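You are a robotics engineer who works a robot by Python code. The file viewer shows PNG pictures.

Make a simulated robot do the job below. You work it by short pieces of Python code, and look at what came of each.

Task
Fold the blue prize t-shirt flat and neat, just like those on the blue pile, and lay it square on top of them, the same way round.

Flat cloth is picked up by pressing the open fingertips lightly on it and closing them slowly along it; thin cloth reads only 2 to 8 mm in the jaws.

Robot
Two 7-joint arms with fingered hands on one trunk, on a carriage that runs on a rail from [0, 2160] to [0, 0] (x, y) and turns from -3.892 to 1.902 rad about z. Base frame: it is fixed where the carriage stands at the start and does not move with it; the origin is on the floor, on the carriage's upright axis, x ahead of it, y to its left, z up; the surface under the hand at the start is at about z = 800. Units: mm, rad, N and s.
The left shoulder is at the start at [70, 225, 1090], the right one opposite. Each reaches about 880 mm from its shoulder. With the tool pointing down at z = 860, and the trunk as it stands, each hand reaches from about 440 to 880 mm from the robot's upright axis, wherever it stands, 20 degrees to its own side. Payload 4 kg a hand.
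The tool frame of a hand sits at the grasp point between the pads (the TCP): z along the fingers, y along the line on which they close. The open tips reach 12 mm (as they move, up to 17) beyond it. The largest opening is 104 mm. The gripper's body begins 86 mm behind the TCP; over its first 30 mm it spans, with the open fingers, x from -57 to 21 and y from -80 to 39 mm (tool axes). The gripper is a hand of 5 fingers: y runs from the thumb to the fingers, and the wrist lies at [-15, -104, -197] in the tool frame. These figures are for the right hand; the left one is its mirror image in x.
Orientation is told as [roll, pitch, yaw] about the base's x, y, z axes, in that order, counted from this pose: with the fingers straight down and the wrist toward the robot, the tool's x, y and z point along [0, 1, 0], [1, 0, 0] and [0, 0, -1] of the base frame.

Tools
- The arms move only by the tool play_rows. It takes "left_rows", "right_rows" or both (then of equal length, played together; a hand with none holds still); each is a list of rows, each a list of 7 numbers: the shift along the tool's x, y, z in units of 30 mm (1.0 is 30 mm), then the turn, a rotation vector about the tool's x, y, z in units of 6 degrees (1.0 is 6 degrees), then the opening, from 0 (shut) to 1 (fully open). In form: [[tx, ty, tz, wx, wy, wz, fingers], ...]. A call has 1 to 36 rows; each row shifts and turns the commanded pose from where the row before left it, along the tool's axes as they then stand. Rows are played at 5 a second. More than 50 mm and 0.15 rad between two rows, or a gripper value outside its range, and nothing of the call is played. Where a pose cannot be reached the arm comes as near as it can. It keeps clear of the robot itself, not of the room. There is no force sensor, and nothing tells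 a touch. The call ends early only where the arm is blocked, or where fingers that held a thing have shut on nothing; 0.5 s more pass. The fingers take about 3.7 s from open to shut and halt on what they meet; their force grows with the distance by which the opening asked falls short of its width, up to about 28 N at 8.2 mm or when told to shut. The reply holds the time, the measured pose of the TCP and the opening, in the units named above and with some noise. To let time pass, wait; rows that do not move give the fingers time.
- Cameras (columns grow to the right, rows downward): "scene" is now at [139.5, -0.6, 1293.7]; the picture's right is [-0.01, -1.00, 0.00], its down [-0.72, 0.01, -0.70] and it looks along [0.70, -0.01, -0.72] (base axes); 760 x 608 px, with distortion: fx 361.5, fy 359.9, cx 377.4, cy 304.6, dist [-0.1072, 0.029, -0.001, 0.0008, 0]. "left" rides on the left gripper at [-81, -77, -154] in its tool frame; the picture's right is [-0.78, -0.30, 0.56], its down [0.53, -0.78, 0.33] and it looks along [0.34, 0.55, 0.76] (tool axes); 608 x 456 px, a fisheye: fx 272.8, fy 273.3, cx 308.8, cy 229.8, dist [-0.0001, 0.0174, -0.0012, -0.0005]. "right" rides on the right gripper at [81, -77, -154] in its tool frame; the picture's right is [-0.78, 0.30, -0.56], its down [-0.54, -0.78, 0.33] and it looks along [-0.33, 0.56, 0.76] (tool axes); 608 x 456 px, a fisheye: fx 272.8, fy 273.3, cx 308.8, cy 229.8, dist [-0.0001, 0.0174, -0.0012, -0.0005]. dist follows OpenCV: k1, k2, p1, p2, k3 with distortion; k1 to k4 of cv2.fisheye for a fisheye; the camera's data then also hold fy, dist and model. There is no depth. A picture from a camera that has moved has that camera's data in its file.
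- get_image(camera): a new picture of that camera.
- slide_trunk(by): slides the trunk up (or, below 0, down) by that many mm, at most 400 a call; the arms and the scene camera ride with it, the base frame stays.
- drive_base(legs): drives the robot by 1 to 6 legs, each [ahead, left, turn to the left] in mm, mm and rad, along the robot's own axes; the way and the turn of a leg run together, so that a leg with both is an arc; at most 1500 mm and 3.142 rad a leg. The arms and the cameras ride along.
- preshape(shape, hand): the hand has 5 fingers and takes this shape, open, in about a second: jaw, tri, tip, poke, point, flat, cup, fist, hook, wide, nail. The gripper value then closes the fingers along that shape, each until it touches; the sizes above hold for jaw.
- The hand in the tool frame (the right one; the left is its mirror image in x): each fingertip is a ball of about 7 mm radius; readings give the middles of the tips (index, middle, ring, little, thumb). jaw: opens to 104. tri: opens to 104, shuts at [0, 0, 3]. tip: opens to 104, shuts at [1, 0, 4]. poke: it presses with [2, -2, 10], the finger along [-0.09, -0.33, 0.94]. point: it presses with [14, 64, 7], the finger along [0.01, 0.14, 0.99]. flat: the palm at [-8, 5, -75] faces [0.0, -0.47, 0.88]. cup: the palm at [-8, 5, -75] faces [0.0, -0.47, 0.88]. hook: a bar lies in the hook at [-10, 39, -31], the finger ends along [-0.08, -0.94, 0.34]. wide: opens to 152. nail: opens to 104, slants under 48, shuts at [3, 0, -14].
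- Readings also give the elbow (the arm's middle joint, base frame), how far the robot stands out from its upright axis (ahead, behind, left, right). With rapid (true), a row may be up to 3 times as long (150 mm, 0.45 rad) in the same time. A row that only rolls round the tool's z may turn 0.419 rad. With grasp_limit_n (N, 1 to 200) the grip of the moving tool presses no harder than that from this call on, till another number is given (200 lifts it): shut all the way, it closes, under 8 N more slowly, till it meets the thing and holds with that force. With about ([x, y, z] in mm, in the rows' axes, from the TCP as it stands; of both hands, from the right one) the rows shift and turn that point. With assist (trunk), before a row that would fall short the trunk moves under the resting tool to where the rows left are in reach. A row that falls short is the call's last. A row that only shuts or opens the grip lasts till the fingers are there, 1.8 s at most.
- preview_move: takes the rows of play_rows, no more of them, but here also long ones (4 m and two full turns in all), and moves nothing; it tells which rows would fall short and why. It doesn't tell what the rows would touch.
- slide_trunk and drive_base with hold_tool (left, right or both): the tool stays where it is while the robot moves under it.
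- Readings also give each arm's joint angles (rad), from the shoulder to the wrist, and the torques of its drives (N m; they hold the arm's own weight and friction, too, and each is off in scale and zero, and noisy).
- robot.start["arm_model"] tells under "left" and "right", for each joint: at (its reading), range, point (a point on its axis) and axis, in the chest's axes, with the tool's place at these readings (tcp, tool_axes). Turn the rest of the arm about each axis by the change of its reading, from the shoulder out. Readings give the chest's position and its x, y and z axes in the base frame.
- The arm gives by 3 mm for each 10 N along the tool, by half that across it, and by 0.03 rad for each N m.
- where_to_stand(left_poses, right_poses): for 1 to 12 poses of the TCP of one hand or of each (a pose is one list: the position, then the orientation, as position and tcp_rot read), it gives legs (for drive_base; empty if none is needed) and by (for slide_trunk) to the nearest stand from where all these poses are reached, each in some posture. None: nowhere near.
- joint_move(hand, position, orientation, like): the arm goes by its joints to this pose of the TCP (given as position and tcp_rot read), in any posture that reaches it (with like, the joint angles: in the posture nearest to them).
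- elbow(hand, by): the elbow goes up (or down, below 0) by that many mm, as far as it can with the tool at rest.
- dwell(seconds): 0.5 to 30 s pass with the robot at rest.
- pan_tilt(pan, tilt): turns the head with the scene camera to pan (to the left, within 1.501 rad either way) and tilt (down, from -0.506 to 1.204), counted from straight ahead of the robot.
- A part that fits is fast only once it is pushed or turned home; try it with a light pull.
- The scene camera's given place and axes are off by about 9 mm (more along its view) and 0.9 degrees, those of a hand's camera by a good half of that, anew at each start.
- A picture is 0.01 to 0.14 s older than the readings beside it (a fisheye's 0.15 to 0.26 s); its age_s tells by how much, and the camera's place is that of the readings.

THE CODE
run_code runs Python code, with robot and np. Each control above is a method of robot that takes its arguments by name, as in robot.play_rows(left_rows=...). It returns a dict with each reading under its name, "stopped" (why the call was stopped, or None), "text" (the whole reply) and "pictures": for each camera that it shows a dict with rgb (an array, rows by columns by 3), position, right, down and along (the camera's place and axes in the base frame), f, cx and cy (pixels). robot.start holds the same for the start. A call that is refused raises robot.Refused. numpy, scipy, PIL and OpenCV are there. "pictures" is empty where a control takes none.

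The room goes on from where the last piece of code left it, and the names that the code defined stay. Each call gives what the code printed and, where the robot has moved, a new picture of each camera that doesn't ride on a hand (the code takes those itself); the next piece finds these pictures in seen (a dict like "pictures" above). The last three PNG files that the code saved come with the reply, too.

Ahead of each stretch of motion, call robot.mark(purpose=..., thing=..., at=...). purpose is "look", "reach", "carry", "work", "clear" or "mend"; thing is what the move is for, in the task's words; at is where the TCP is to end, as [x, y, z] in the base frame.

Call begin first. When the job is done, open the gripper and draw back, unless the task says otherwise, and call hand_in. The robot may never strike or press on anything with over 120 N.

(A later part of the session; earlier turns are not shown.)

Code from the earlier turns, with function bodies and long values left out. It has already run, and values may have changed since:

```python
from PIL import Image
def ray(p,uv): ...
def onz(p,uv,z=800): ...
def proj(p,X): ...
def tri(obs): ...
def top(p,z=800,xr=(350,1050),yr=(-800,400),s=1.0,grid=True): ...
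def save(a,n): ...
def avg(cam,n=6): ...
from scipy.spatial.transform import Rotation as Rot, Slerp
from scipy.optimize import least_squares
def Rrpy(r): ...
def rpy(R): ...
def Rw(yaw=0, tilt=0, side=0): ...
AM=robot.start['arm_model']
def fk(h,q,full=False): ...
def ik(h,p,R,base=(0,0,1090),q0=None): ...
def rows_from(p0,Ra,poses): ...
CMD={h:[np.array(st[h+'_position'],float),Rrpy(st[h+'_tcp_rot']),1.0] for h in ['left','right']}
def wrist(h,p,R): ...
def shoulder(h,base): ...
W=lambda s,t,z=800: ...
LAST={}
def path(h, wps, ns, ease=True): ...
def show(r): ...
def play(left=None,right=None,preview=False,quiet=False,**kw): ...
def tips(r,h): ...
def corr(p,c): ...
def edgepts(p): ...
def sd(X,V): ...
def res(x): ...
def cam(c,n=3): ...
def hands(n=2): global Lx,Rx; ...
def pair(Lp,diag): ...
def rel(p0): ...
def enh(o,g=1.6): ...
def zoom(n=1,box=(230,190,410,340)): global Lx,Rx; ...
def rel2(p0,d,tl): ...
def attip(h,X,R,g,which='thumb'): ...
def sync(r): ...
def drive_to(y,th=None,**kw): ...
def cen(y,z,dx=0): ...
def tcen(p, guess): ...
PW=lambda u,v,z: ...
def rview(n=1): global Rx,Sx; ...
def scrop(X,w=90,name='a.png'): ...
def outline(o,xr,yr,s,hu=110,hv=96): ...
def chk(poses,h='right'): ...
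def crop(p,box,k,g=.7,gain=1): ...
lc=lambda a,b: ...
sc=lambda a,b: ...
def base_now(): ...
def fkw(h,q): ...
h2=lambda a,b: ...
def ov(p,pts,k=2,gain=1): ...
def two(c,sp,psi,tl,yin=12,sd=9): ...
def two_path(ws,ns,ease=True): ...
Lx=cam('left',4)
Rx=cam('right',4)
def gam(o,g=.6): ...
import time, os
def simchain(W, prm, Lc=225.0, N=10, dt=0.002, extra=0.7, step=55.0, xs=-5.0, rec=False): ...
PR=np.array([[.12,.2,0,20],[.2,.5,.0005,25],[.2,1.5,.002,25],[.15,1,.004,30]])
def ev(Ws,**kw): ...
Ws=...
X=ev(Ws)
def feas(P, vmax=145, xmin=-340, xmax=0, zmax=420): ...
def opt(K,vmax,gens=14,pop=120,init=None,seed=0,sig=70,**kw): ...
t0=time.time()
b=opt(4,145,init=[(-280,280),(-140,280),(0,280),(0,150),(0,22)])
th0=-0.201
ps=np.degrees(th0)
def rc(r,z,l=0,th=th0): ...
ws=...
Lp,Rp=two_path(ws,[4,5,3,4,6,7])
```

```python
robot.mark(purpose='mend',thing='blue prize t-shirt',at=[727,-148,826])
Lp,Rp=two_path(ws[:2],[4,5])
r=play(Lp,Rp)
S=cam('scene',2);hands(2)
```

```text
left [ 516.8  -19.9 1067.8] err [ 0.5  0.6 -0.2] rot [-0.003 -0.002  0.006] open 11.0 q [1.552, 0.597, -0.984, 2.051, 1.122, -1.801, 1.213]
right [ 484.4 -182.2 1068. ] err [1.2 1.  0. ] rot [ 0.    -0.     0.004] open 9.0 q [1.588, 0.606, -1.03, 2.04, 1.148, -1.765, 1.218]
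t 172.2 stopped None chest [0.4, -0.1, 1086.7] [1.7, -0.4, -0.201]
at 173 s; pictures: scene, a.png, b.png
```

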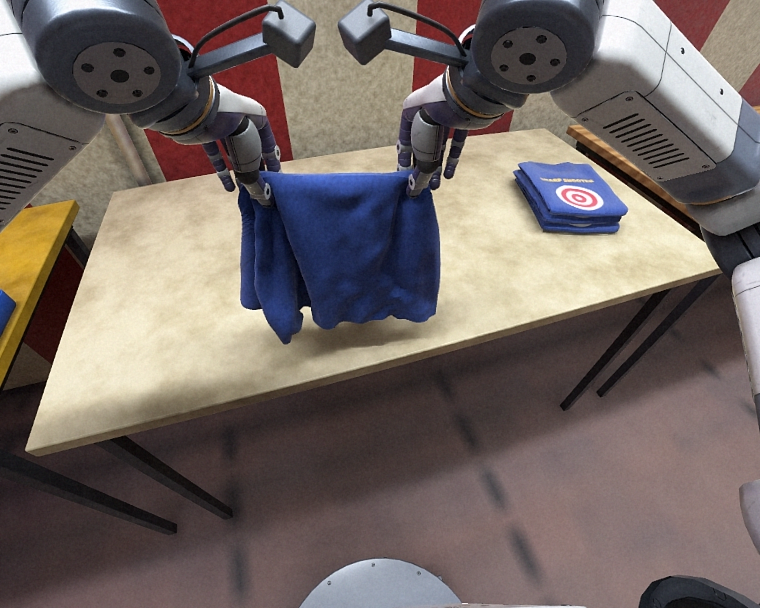

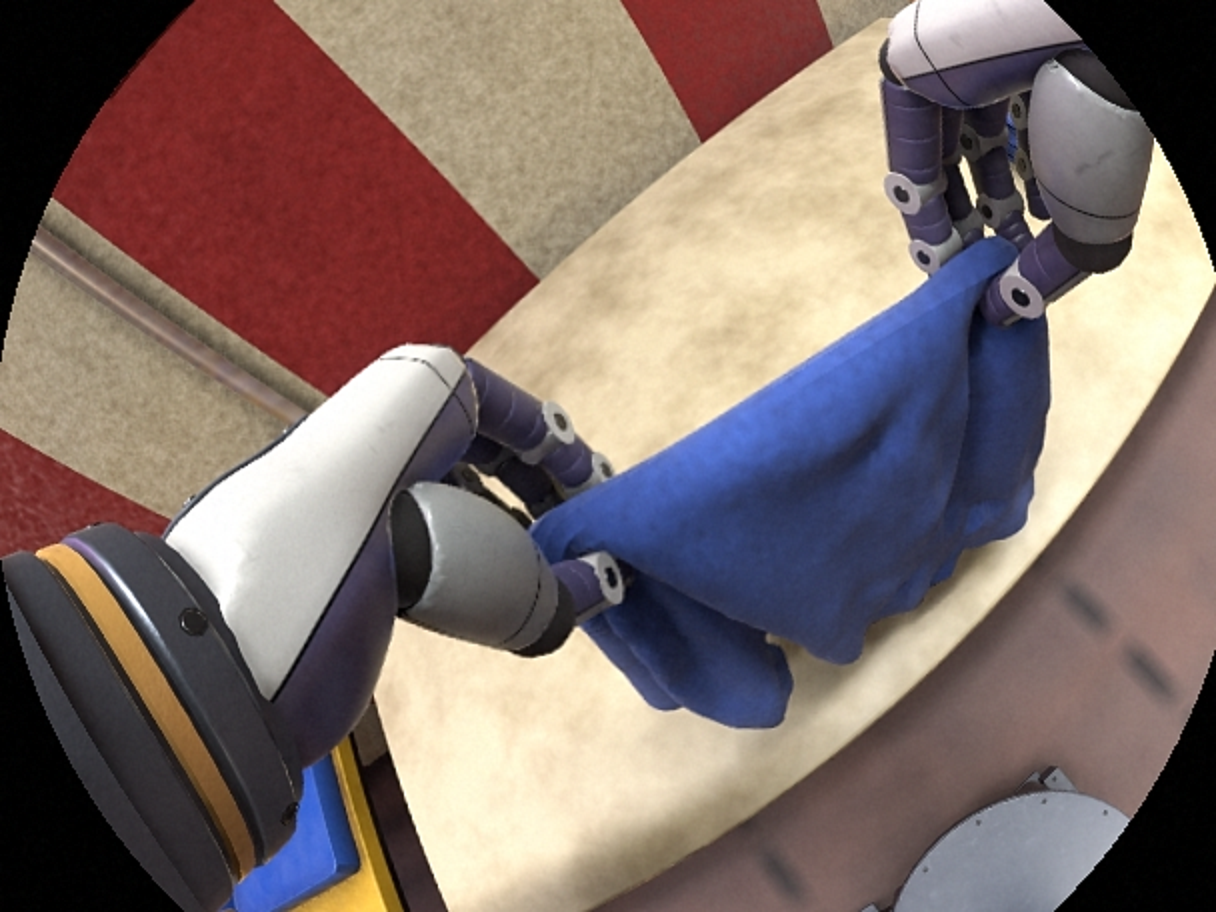

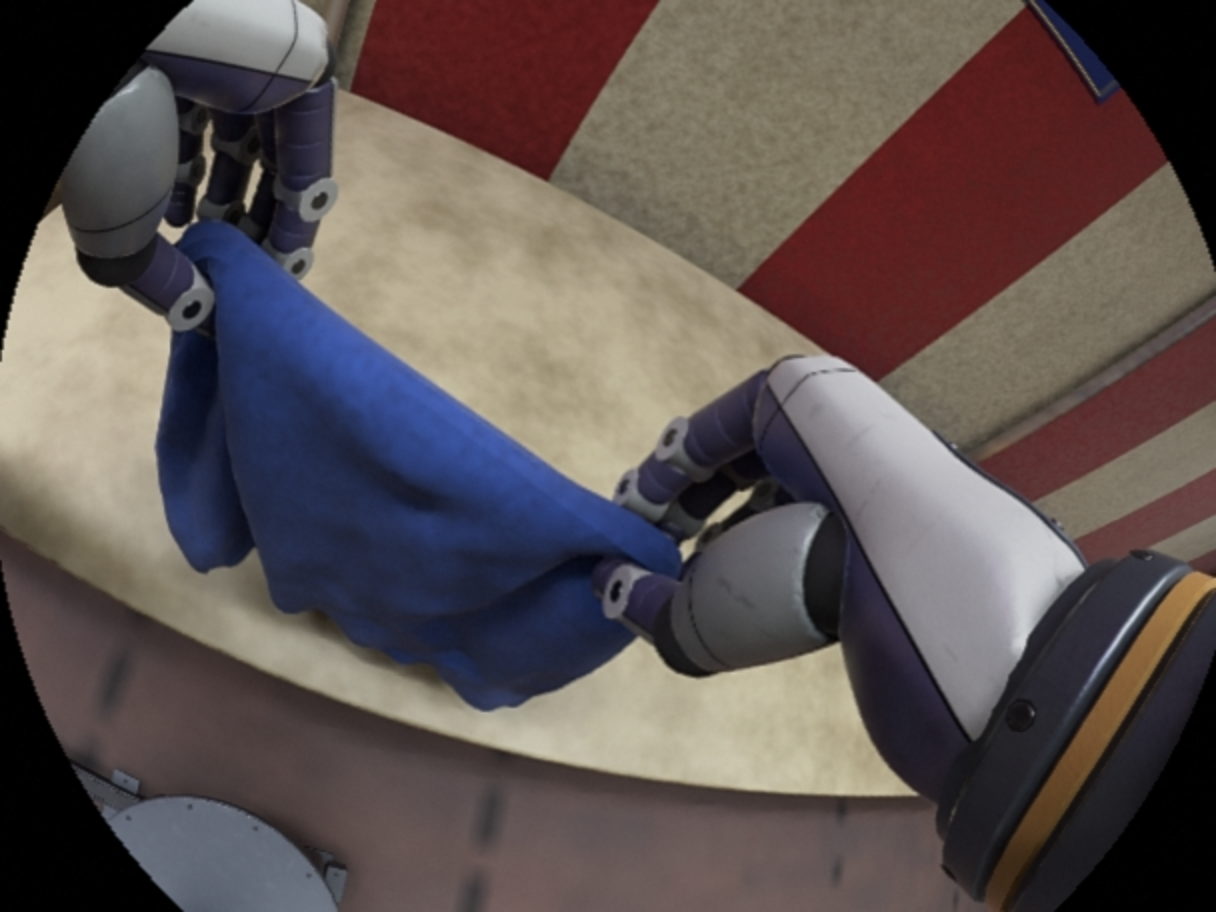

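```python
print(CMD['left'][0],CMD['right'][0]);show(LAST['r'])
S=cam('scene',5)
a=S['rgb'][150:370,210:470].astype(float)/255
a=(np.clip(a*1.5,0,1)**.8*255).astype(np.uint8)
Image.fromarray(a).resize((1170,990),Image.BICUBIC).save('s.png')
```

```text
[ 516.30327516  -20.49214618 1068.        ] [ 483.16149172 -183.15013765 1068.        ]
left [ 516.8  -19.9 1067.8] err [ 0.5  0.6 -0.2] rot [-0.003 -0.002  0.006] open 11.0 q [1.552, 0.597, -0.984, 2.051, 1.122, -1.801, 1.213]
right [ 484.4 -182.2 1068. ] err [1.2 1.  0. ] rot [ 0.    -0.     0.004] open 9.0 q [1.588, 0.606, -1.03, 2.04, 1.148, -1.765, 1.218]
t 172.2 stopped None chest [0.4, -0.1, 1086.7] [1.7, -0.4, -0.201]
at 173 s; pictures: s.png
```

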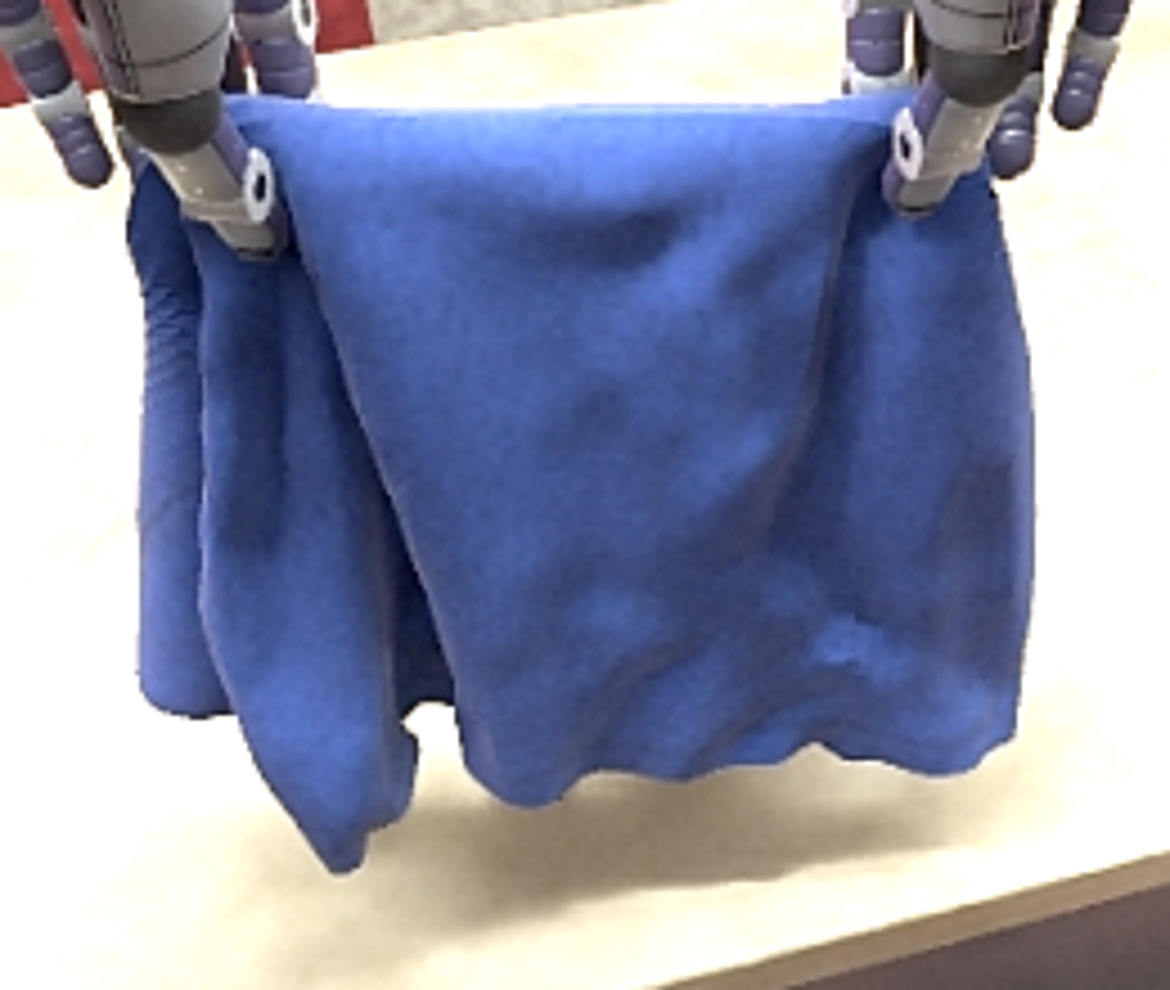

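```python
robot.mark(purpose='mend',thing='blue prize t-shirt',at=[727,-148,826])
Lp,Rp=two_path(ws[2:],[3,4,6,7])
r=play(Lp,Rp)
S=cam('scene',4);hands(2)
save(top(S,815,(400,850),(-330,100),2.2),'s.png')
```

```text
left [742.2 -67.  827.2] err [-1.4 -0.2  1.2] rot [-0.005  0.001 -0.002] open 10.7 q [1.361, 0.195, -1.208, 0.784, 1.087, -1.229, 0.529]
right [ 710.3 -228.5  826.5] err [-0.2  1.   0.5] rot [-0.001  0.003  0.005] open 8.4 q [1.361, 0.175, -1.197, 0.759, 1.073, -1.234, 0.515]
t 177.3 stopped None chest [-0.0, -0.1, 1086.8] [1.7, -0.4, -0.201]
at 178 s; pictures: scene, a.png, b.png, s.png
```

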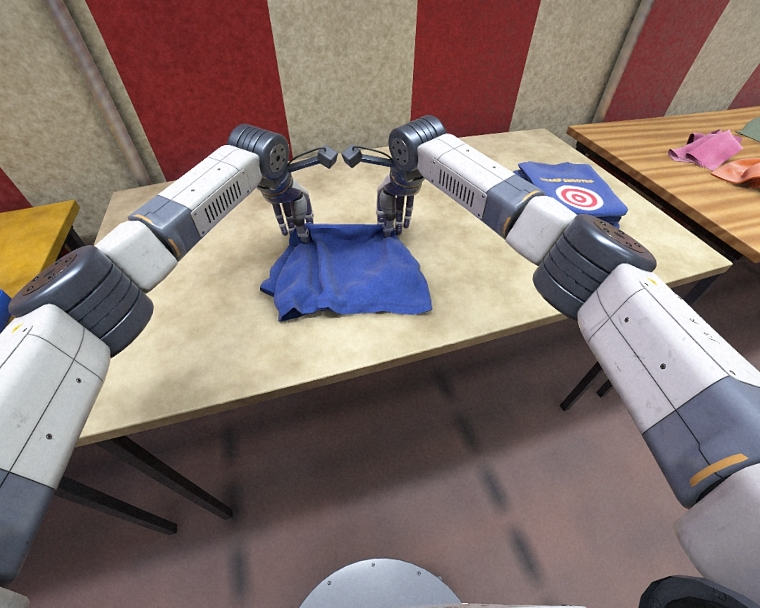

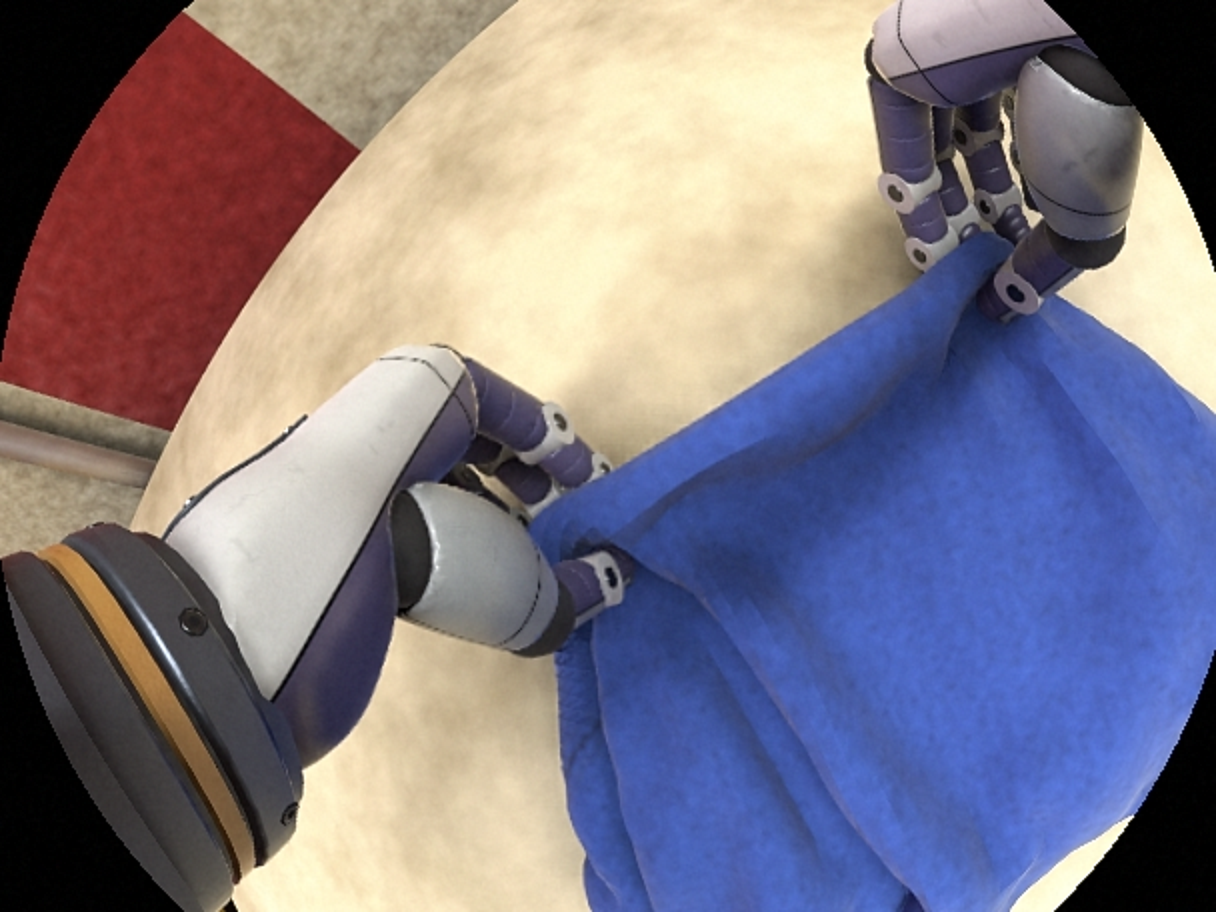

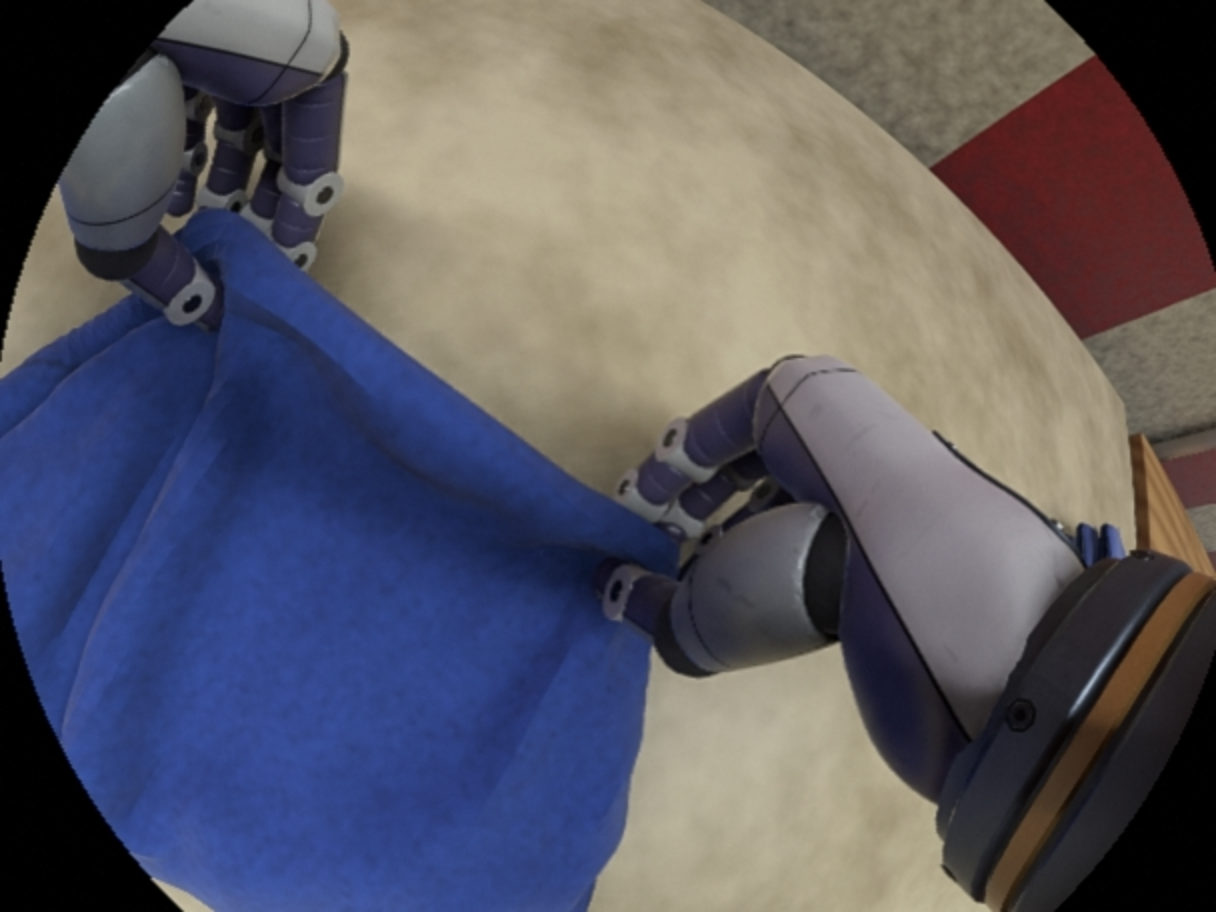

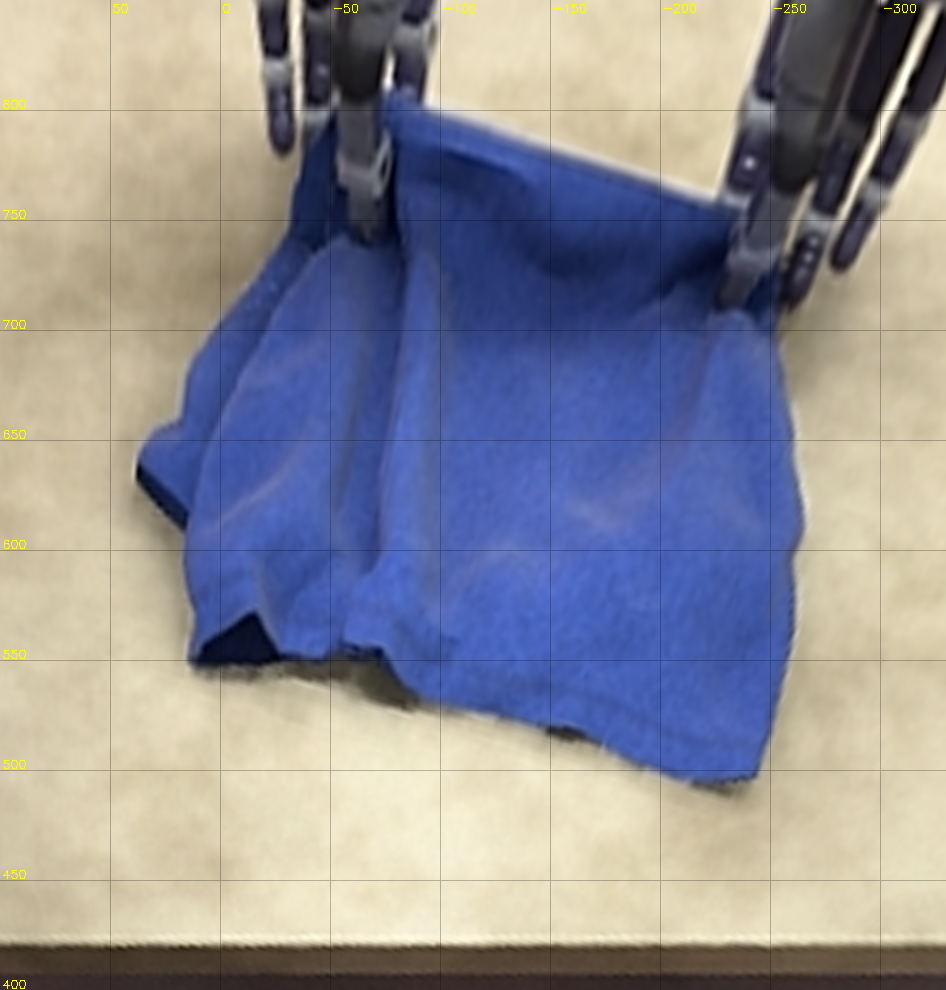

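```python
S=cam('scene',8)
a=S['rgb'][205:335,245:445].astype(float)/255
a=(np.clip(a*1.35,0,1)**.8*255).astype(np.uint8)
Image.fromarray(a).resize((1400,910),Image.LANCZOS).save('s.png')
a=S['rgb'][150:245,500:640].astype(float)/255
a=(np.clip(a*1.35,0,1)**.8*255).astype(np.uint8)
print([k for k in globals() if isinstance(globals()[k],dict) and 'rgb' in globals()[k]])
print([f for f in os.listdir('.') if f.endswith('png')])
```

```text
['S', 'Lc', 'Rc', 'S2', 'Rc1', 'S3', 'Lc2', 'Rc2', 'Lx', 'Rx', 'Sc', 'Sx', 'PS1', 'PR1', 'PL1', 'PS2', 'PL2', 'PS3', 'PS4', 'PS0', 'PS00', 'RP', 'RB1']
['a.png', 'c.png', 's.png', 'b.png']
at 182 s; pictures: s.png
```

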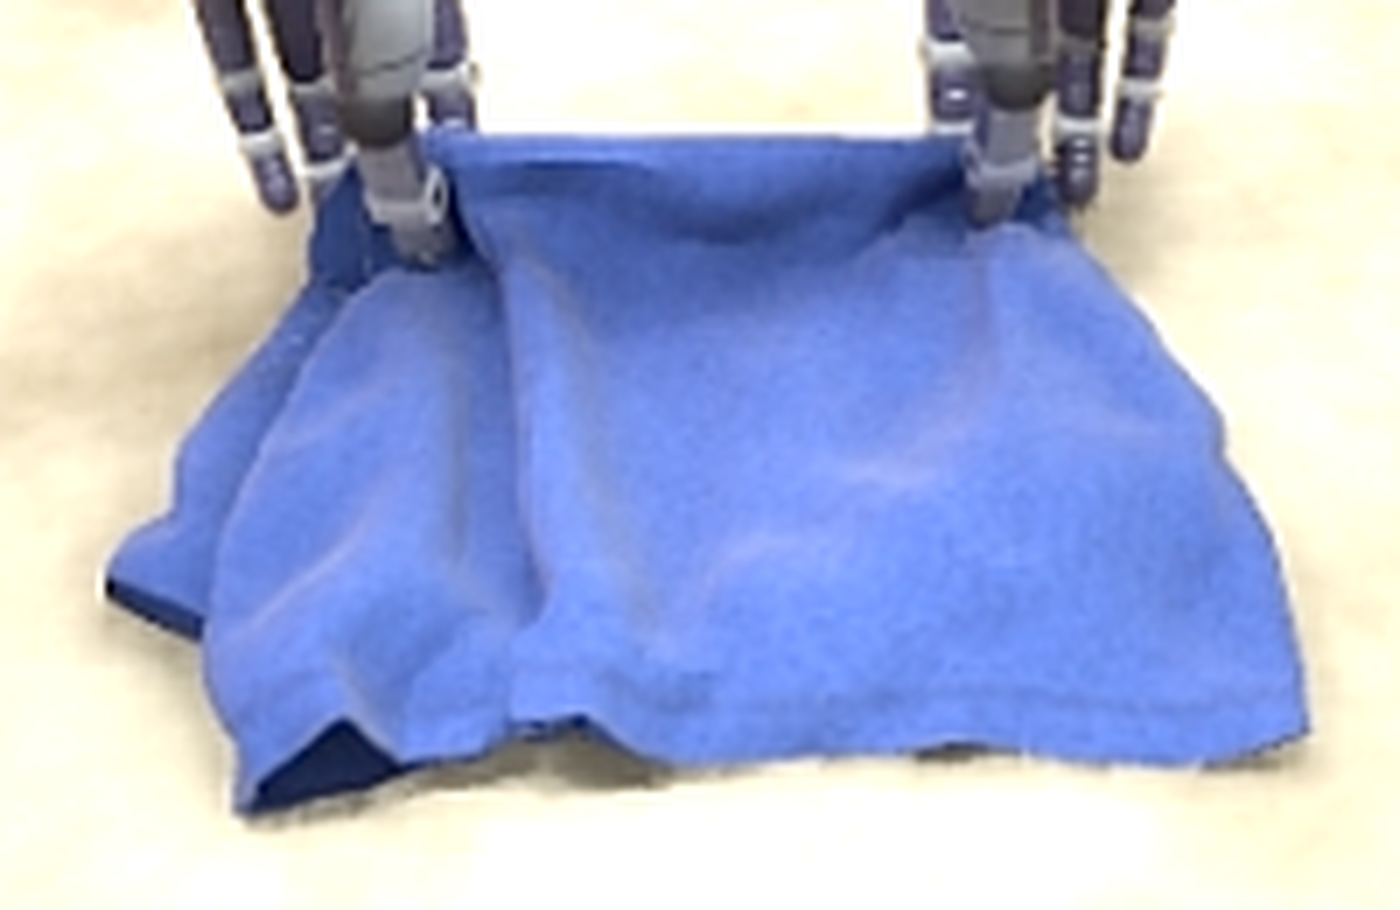

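```python
qL=np.array(LAST['r']['left_joint angles']);qR=np.array(LAST['r']['right_joint angles'])
def ik2(w,base,q=None):
    o=[]
    for h,(p,R,g),q0 in zip(['left','right'],w,q or [qL,qR]):
        qq,e=ik(h,p,R,base,q0);d=np.linalg.norm(wrist(h,p,R)-shoulder(h,base));o.append((qq,e,d))
    return o
def pr2(w,base,tag=''):
    o=ik2(w,base);print(tag,' | '.join(f"{np.round(q,2)} e{e:.0f} d{d:.0f}" for q,e,d in o))
for th in [-0.55,-0.75,-0.9]:
    base=(400,th,1087);print('th',th)
    for off,z,tl in [(200,1070,0),(300,950,-10),(420,826,-13),(420,826,10),(250,815,0),(480,826,0)]:
        pr2(two([555,400-off,z],166,-86,tl,4,6),base,f'{off},{z},{tl}')
```

```text
th -0.55
200,1070,0 [ 1.54  0.52 -0.85  1.12  1.58 -1.64 -0.38] e0 d581 | [ 2.06 -0.05 -1.58  1.42  1.5  -1.98  2.27] e0 d526
300,950,-10 [ 1.5   0.2  -1.01  0.75  1.43 -1.51 -0.49] e0 d630 | [ 1.58  0.23 -1.36  1.59  1.12 -1.98  2.14] e0 d491
420,826,-13 [ 1.48 -0.2  -1.33  0.12  1.65 -1.13 -0.73] e36 d714 | [ 1.21  0.42 -1.18  1.5   0.78 -1.79  1.82] e0 d510
420,826,10 [ 1.4  -0.12 -0.93  0.12  1.64 -1.03 -1.02] e2 d664 | [ 1.14  0.33 -1.26  1.6   0.33 -1.95  1.84] e0 d489
250,815,0 [ 1.15  0.47 -0.98  1.11  1.48 -1.22 -0.55] e0 d583 | [ 1.33  0.08 -1.54  1.59  0.79 -1.98  2.3 ] e0 d492
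480,826,0 [ 1.44 -0.21 -1.26  0.12  1.75 -0.91 -0.82] e45 d726 | [ 1.18  0.45 -1.18  1.5   0.53 -1.78  1.74] e0 d511
th -0.75
200,1070,0 [ 1.46  0.84 -0.79  1.34  1.64 -1.65 -0.28] e0 d542 | [ 2.   -0.29 -1.47  1.22  1.36 -1.98  2.11] e0 d564
300,950,-10 [ 1.41  0.58 -0.99  1.09  1.47 -1.53 -0.33] e0 d585 | [ 1.51 -0.06 -1.27  1.38  0.95 -1.98  1.96] e0 d535
420,826,-13 [ 1.48  0.02 -1.21  0.12  1.56 -1.25 -0.74] e4 d668 | [ 1.25  0.12 -1.22  1.26  0.74 -1.72  1.7 ] e0 d557
420,826,10 [ 1.17  0.37 -0.88  0.84  1.47 -1.04 -0.61] e0 d619 | [ 1.27  0.08 -1.43  1.38  0.44 -1.81  1.86] e0 d534
250,815,0 [ 1.04  0.82 -0.94  1.35  1.54 -1.16 -0.44] e0 d540 | [ 1.2  -0.18 -1.41  1.39  0.54 -1.98  2.05] e0 d533
480,826,0 [ 1.44 -0.01 -1.02  0.12  1.54 -1.05 -0.83] e12 d679 | [ 1.25  0.15 -1.26  1.26  0.53 -1.68  1.66] e0 d557
th -0.9
200,1070,0 [ 1.41  1.1  -0.77  1.47  1.72 -1.63 -0.25] e0 d518 | [ 2.14 -0.37 -1.57  1.21  1.53 -1.74  2.08] e18 d589
300,950,-10 [ 1.35  0.84 -0.96  1.28  1.51 -1.53 -0.25] e0 d554 | [ 1.53 -0.26 -1.28  1.2   0.92 -1.9   1.86] e0 d567
420,826,-13 [ 1.33  0.42 -1.04  0.69  1.37 -1.33 -0.46] e0 d635 | [ 1.32 -0.1  -1.31  1.05  0.79 -1.62  1.64] e0 d592
420,826,10 [ 1.07  0.64 -0.85  1.08  1.49 -1.01 -0.5 ] e0 d588 | [ 1.24 -0.14 -1.4   1.2   0.36 -1.73  1.75] e0 d567
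250,815,0 [ 0.96  1.09 -0.94  1.49  1.64 -1.06 -0.41] e0 d512 | [ 1.18 -0.37 -1.42  1.23  0.48 -1.9   1.95] e0 d562
480,826,0 [ 1.31  0.33 -0.93  0.56  1.41 -1.13 -0.6 ] e0 d646 | [ 1.3  -0.07 -1.33  1.05  0.56 -1.57  1.61] e0 d592
at 182 s; pictures: none, as the robot has not moved
```

```python
def pair(c,sp,psi,tl,yl=0,yr=12,sl=6,sr=18,g=0):
    a_=np.radians(psi);n=np.array([-np.sin(a_),np.cos(a_),0]);c=np.array(c,float)
    return (c+n*sp/2,Rw(psi+yl,tl,sl),g),(c-n*sp/2,Rw(psi+yr,tl,sr),g)
def ikm(h,p,R,base,q0):
    y,th,z=base;Rb=Rot.from_euler('z',th).as_matrix();pc=Rb.T@(np.array(p)-[0,y,z]);Rc=Rb.T@R
    rg=np.array(AM[h]['range'])
    def f(q):
        a,b=fk(h,q);m=np.minimum(q-rg[:,0],rg[:,1]-q)
        return np.r_[a-pc,200*Rot.from_matrix(b.T@Rc).as_rotvec(),0.3*(q-q0),6*np.maximum(0,.45-m)]
    s=least_squares(f,np.clip(q0,rg[:,0]+.04,rg[:,1]-.04),bounds=(rg[:,0]+.01,rg[:,1]-.01),max_nfev=60);q=s.x
    m=np.minimum(q-rg[:,0],rg[:,1]-q);return q,np.linalg.norm(s.fun[:6]),m.min(),m.argmin()+1
def camgap(w):
    a=w[0][0]+w[0][1]@[-81,-77,-154];b=w[1][0]+w[1][1]@[81,-77,-154];return np.linalg.norm(a-b)
print('gap now',camgap(ws[-1]),camgap(pair([0,0,0],166,-82,0)),camgap(pair([0,0,0],166,-82,0,-4,10,4,16)))
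for th,z in [(-0.7,1087),(-0.85,1087),(-0.85,1170),(-1.0,1087)]:
    base=(400,th,z);print('th',th,z)
    for off,zz,tl in [(245,1060,5),(245,815,0),(360,940,-5),(470,826,-8)]:
        w=pair([545+(off-245)*.14,400-off,zz],166,-82,tl,-4,10,4,16)
        print(off,zz,' | '.join('%s e%.0f m%.2f j%d'%((np.round(o[0],1),)+o[1:]) for o in [ikm(h,x[0],x[1],base,q0) for h,x,q0 in zip(['left','right'],w,[qL,qR])]))
```

```text
gap now 42.79110965911002 62.73974915008806 62.68992443892403
th -0.7 1087
245 1060 [ 1.4  0.8 -0.8  1.5  1.4 -1.5 -0.2] e0 m0.54 j6 | [ 2.2  0.  -1.8  1.6  1.4 -1.6  2.2] e0 m0.41 j2
245 815 [ 1.1  0.9 -1.1  1.6  1.3 -1.  -0.2] e0 m0.96 j4 | [ 1.6  0.  -1.8  1.7  0.9 -1.6  2.4] e0 m0.42 j2
360 940 [ 1.4  0.4 -1.1  1.1  1.3 -1.3 -0.3] e0 m0.68 j6 | [ 1.7  0.3 -1.6  1.6  1.1 -1.6  2. ] e0 m0.45 j6
470 826 [ 1.5 -0.1 -1.3  0.1  1.5 -1.  -0.7] e17 m0.09 j4 | [ 1.2  0.3 -1.1  1.3  0.6 -1.5  1.6] e0 m0.53 j6
th -0.85 1087
245 1060 [ 1.4  1.  -0.8  1.6  1.5 -1.4 -0.1] e0 m0.58 j6 | [ 2.1 -0.1 -1.6  1.5  1.4 -1.6  2.1] e0 m0.26 j2
245 815 [ 1.1  1.1 -1.1  1.7  1.4 -0.9 -0.2] e0 m0.83 j4 | [ 1.5 -0.1 -1.7  1.6  0.8 -1.6  2.3] e0 m0.27 j2
360 940 [ 1.4  0.7 -1.   1.3  1.3 -1.4 -0.2] e0 m0.65 j6 | [ 1.6  0.1 -1.5  1.4  1.  -1.6  1.9] e0 m0.45 j6
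470 826 [ 1.4  0.2 -1.1  0.5  1.3 -1.1 -0.5] e0 m0.43 j4 | [ 1.2  0.1 -1.2  1.1  0.7 -1.4  1.5] e0 m0.47 j2
th -0.85 1170
245 1060 [ 1.3  1.1 -0.9  1.7  1.5 -1.2 -0.1] e0 m0.80 j4 | [ 1.9 -0.2 -1.7  1.6  1.2 -1.6  2.3] e0 m0.25 j2
245 815 [ 1.   1.1 -1.2  1.6  1.3 -0.7 -0.2] e0 m0.92 j4 | [ 1.1 -0.1 -1.6  1.5  0.5 -1.6  2.1] e0 m0.28 j2
360 940 [ 1.2  0.7 -1.1  1.3  1.3 -1.2 -0.2] e0 m0.80 j6 | [ 1.4  0.  -1.4  1.4  0.7 -1.6  1.8] e0 m0.45 j6
470 826 [ 1.3  0.1 -1.1  0.2  1.3 -1.  -0.7] e2 m0.15 j4 | [ 1.1  0.  -1.3  1.   0.6 -1.2  1.5] e0 m0.45 j2
th -1.0 1087
245 1060 [ 1.4  1.3 -0.9  1.7  1.6 -1.4 -0.1] e0 m0.64 j6 | [ 2.1 -0.3 -1.6  1.4  1.3 -1.6  2. ] e0 m0.10 j2
245 815 [ 1.   1.4 -1.2  1.8  1.5 -0.8 -0.1] e0 m0.72 j4 | [ 1.3 -0.3 -1.6  1.4  0.7 -1.6  2.1] e0 m0.11 j2
360 940 [ 1.3  1.  -1.   1.4  1.4 -1.3 -0.1] e0 m0.66 j6 | [ 1.7 -0.1 -1.6  1.3  1.1 -1.4  1.8] e0 m0.25 j2
470 826 [ 1.3  0.6 -1.1  0.8  1.3 -1.2 -0.3] e0 m0.80 j4 | [ 1.4 -0.1 -1.6  0.9  1.  -1.2  1.5] e0 m0.26 j2
at 182 s; pictures: none, as the robot has not moved
```

```python
def rel(w,b0,b1):
    # pose pair wanted at base b1, expressed for base b0 (ride along)
    Rz=Rot.from_euler('z',b0[1]-b1[1]).as_matrix()
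    return tuple((Rz@(x[0]-[0,b1[0],0])+[0,b0[0],0],Rz@x[1],x[2]) for x in w)
B1=(435,-0.85);PK=dict(yl=-4,yr=10,sl=4,sr=16)
wt=rel(pair([545,190,1078],164,-82,5,**PK),(0,-0.201),B1)
w1=[two(rc(690,905),166,ps,-8,4,6),two(rc(625,1010,10),165,ps-3,0,4,6),pair(rc(585,1078,65),164,ps-16,4,-4,7,-1,11),wt]
Lp,Rp=two_path(w1,[4,4,4,5])
r=play(Lp,Rp,preview=True)
if 'every row' in r['text']:
    robot.mark(purpose='mend',thing='blue prize t-shirt',at=[545,190,1078])
    r=play(Lp,Rp)
    r=drive_to(435,-0.85)
    robot.pan_tilt(pan=0.16,tilt=0.85)
    print(r['text'][:200])
```

```text
left_rows 17 max mm 42.3 max rad 0.069
right_rows 17 max mm 49.1 max rad 0.057
every row is in reach
left [ 639.6  193.6 1077.8] err [-0.5  1.2 -0.2] rot [-0.002  0.     0.004] open 11.0 q [1.478, 1.042, -0.881, 1.607, 1.555, -1.443, -0.12]
right [ 525.9   76.4 1078.2] err [1.4 0.4 0.2] rot [ 0.    -0.002  0.002] open 8.4 q [2.091, -0.145, -1.571, 1.482, 1.316, -1.642, 2.087]
t 188.1 stopped None chest [0.2, -0.1, 1087.1] [1.6, -0.4, -0.201]
left [ 624.6  169.8 1077.6] err [0. 0. 0.] rot [0. 0. 0.] open 11.0 q [1.478, 1.042, -0.881, 1.609, 1.555, -1.443, -0.12]
right [ 462.7  146.1 1077.2] err [0. 0. 0.] rot [0. 0. 0.] open 8.4 q [2.089, -0.145, -1.573, 1.484, 1.316, -1.644, 2.094]
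t 190.9 stopped None chest [-0.3, 405.7, 1087.1] [1.2, 405.9, -0.857]
t: 190.9
left_position: [624.6, 169.8, 1077.6]
left_tcp_rot: [0.07, -0.087, -1.503]
left_opening: 11.0
left_shape: jaw
left_fingertips: [[-7.5, 12.6, 4.0], [10.2, 12.3, 3.4], [27.9, 8.1, -0.4], [43.0,
at 192 s; pictures: scene
```

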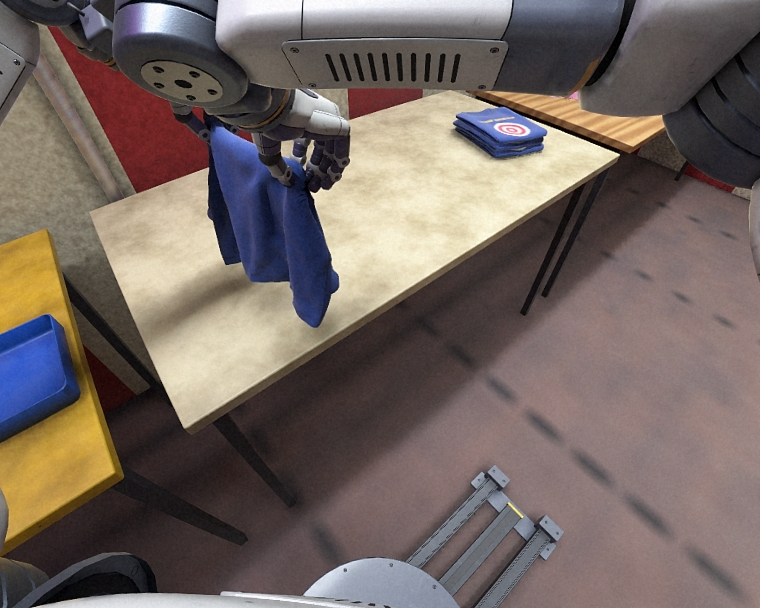

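```python
c0=np.array([556,160.]);dv=np.array([np.cos(np.radians(-84)),np.sin(np.radians(-84))])
def sc(s,z,l=0): p=c0+s*dv+l*np.array([-dv[1],dv[0]]);return [p[0],p[1],z]
w1=[pair(sc(0,1050),164,-84,2,**PK),pair(sc(48,1005),164,-84,-4,**PK),pair(sc(135,918),164,-84,-9,**PK),pair(sc(222,826),164,-84,-10,**PK)]
Lp,Rp=two_path(w1,[3,4,5,6])
r=play(Lp,Rp,preview=True)
if 'every row' in r['text']:
    robot.mark(purpose='mend',thing='blue prize t-shirt',at=sc(222,826))
    r=play(Lp,Rp)
    S=cam('scene',3);hands(2)
    save(top(S,812,(400,800),(-180,280),2.2),'s.png')
```

```text
left_rows 18 max mm 28.7 max rad 0.029
right_rows 18 max mm 28.7 max rad 0.029
every row is in reach
left [659.  -51.6 827.2] err [-1.8  0.6  1.2] rot [-0.002 -0.    -0.003] open 11.0 q [1.422, 0.169, -1.079, 0.33, 1.297, -1.148, -0.632]
right [497.7 -68.1 827.3] err [0.  1.3 1.3] rot [-0.005 -0.003 -0.001] open 8.1 q [1.545, 0.063, -1.73, 1.091, 1.126, -1.159, 1.717]
t 196.3 stopped None chest [-0.7, 407.2, 1087.3] [1.1, 406.4, -0.857]
at 197 s; pictures: scene, a.png, b.png, s.png
```

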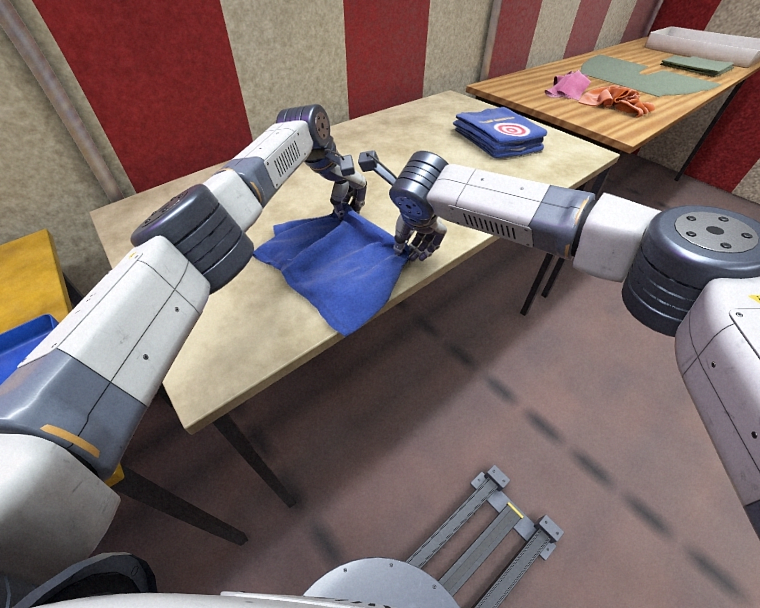

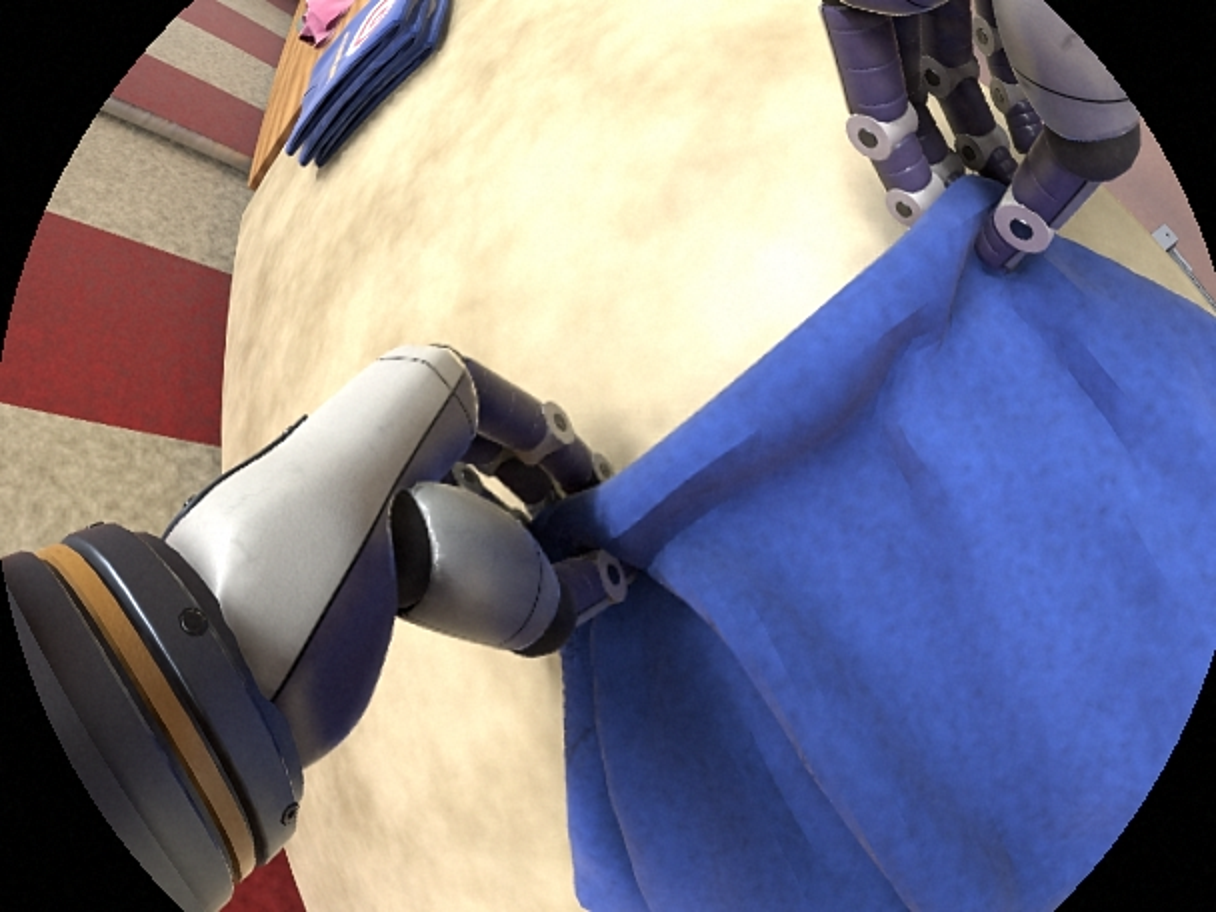

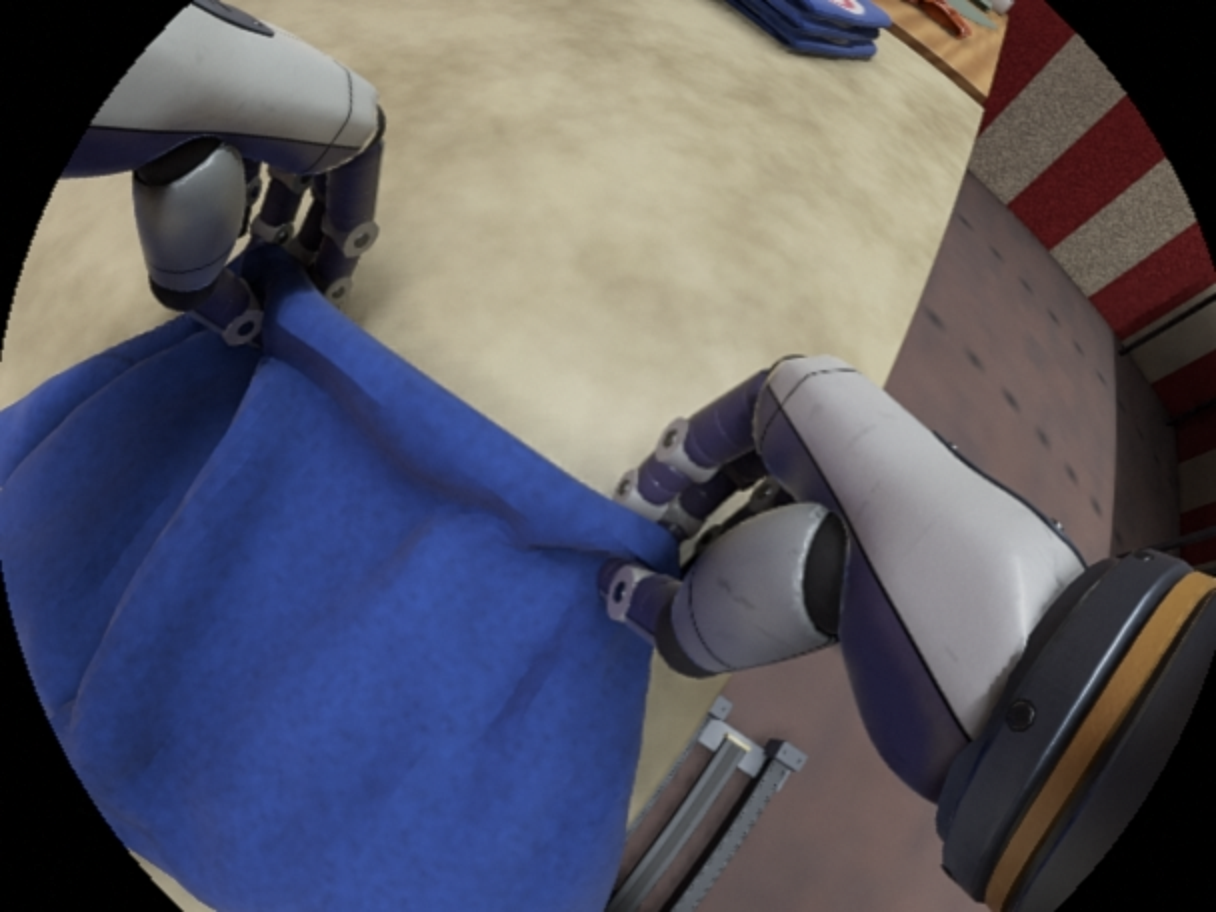

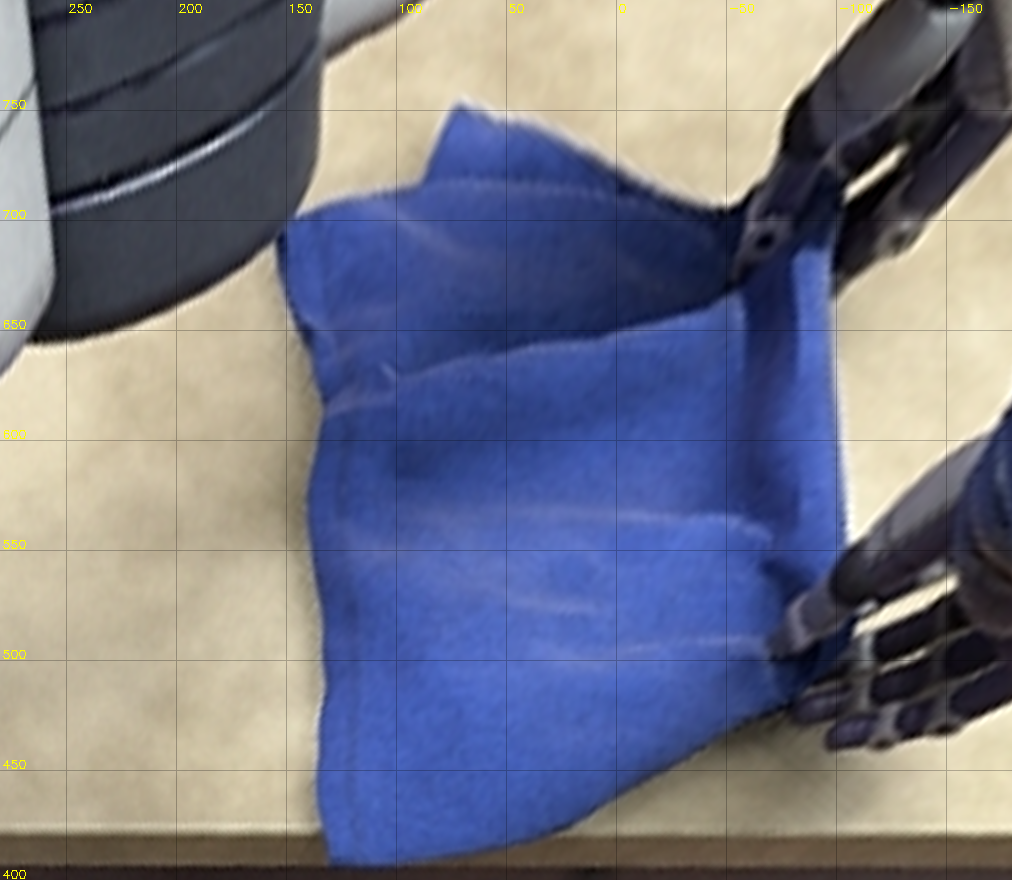

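```python
robot.mark(purpose='mend',thing='blue prize t-shirt',at=[570,110,880])
L0,R0_=CMD['left'],CMD['right']
wl=[(L0[0]+[0,0,1],L0[1],.22),(L0[0]+[0,3,18],L0[1],.36),(L0[0]+[5,35,70],Rw(-88,-5,2),.38),([680,112,880],Rw(-88,0,0),.38)]
wr=[(R0_[0]+[0,0,1],R0_[1],.22),(R0_[0]+[0,3,18],R0_[1],.36),(R0_[0]+[-8,35,70],Rw(-76,-5,12),.38),([458,100,880],Rw(-78,0,6),.38)]
Lp=path('left',wl,[4,3,3,6]);Rp=path('right',wr,[4,3,3,6])
r=play(Lp,Rp,preview=True)
if 'every row' in r['text']:
    r=play(Lp,Rp)
    S=cam('scene',3);hands(3)
    save(np.hstack([top(Lx,808,(380,800),(-130,220),1.8),top(Rx,808,(380,800),(-130,220),1.8)]),'s.png')
```

```text
left_rows 16 max mm 28.6 max rad 0.035
right_rows 16 max mm 29.1 max rad 0.042
every row is in reach
left [678.7 112.7 880.7] err [-1.3  0.7  0.7] rot [-0.  0. -0.] open 38.6 q [1.192, 0.871, -0.962, 1.283, 1.484, -1.192, -0.394]
right [457.2 100.8 880.3] err [-0.8  0.8  0.3] rot [-0.002 -0.002 -0.002] open 39.1 q [1.614, -0.154, -1.66, 1.424, 1.014, -1.721, 2.094]
t 201.7 stopped None chest [-0.5, 406.6, 1088.7] [1.1, 406.4, -0.857]
at 202 s; pictures: scene, a.png, b.png, s.png
```

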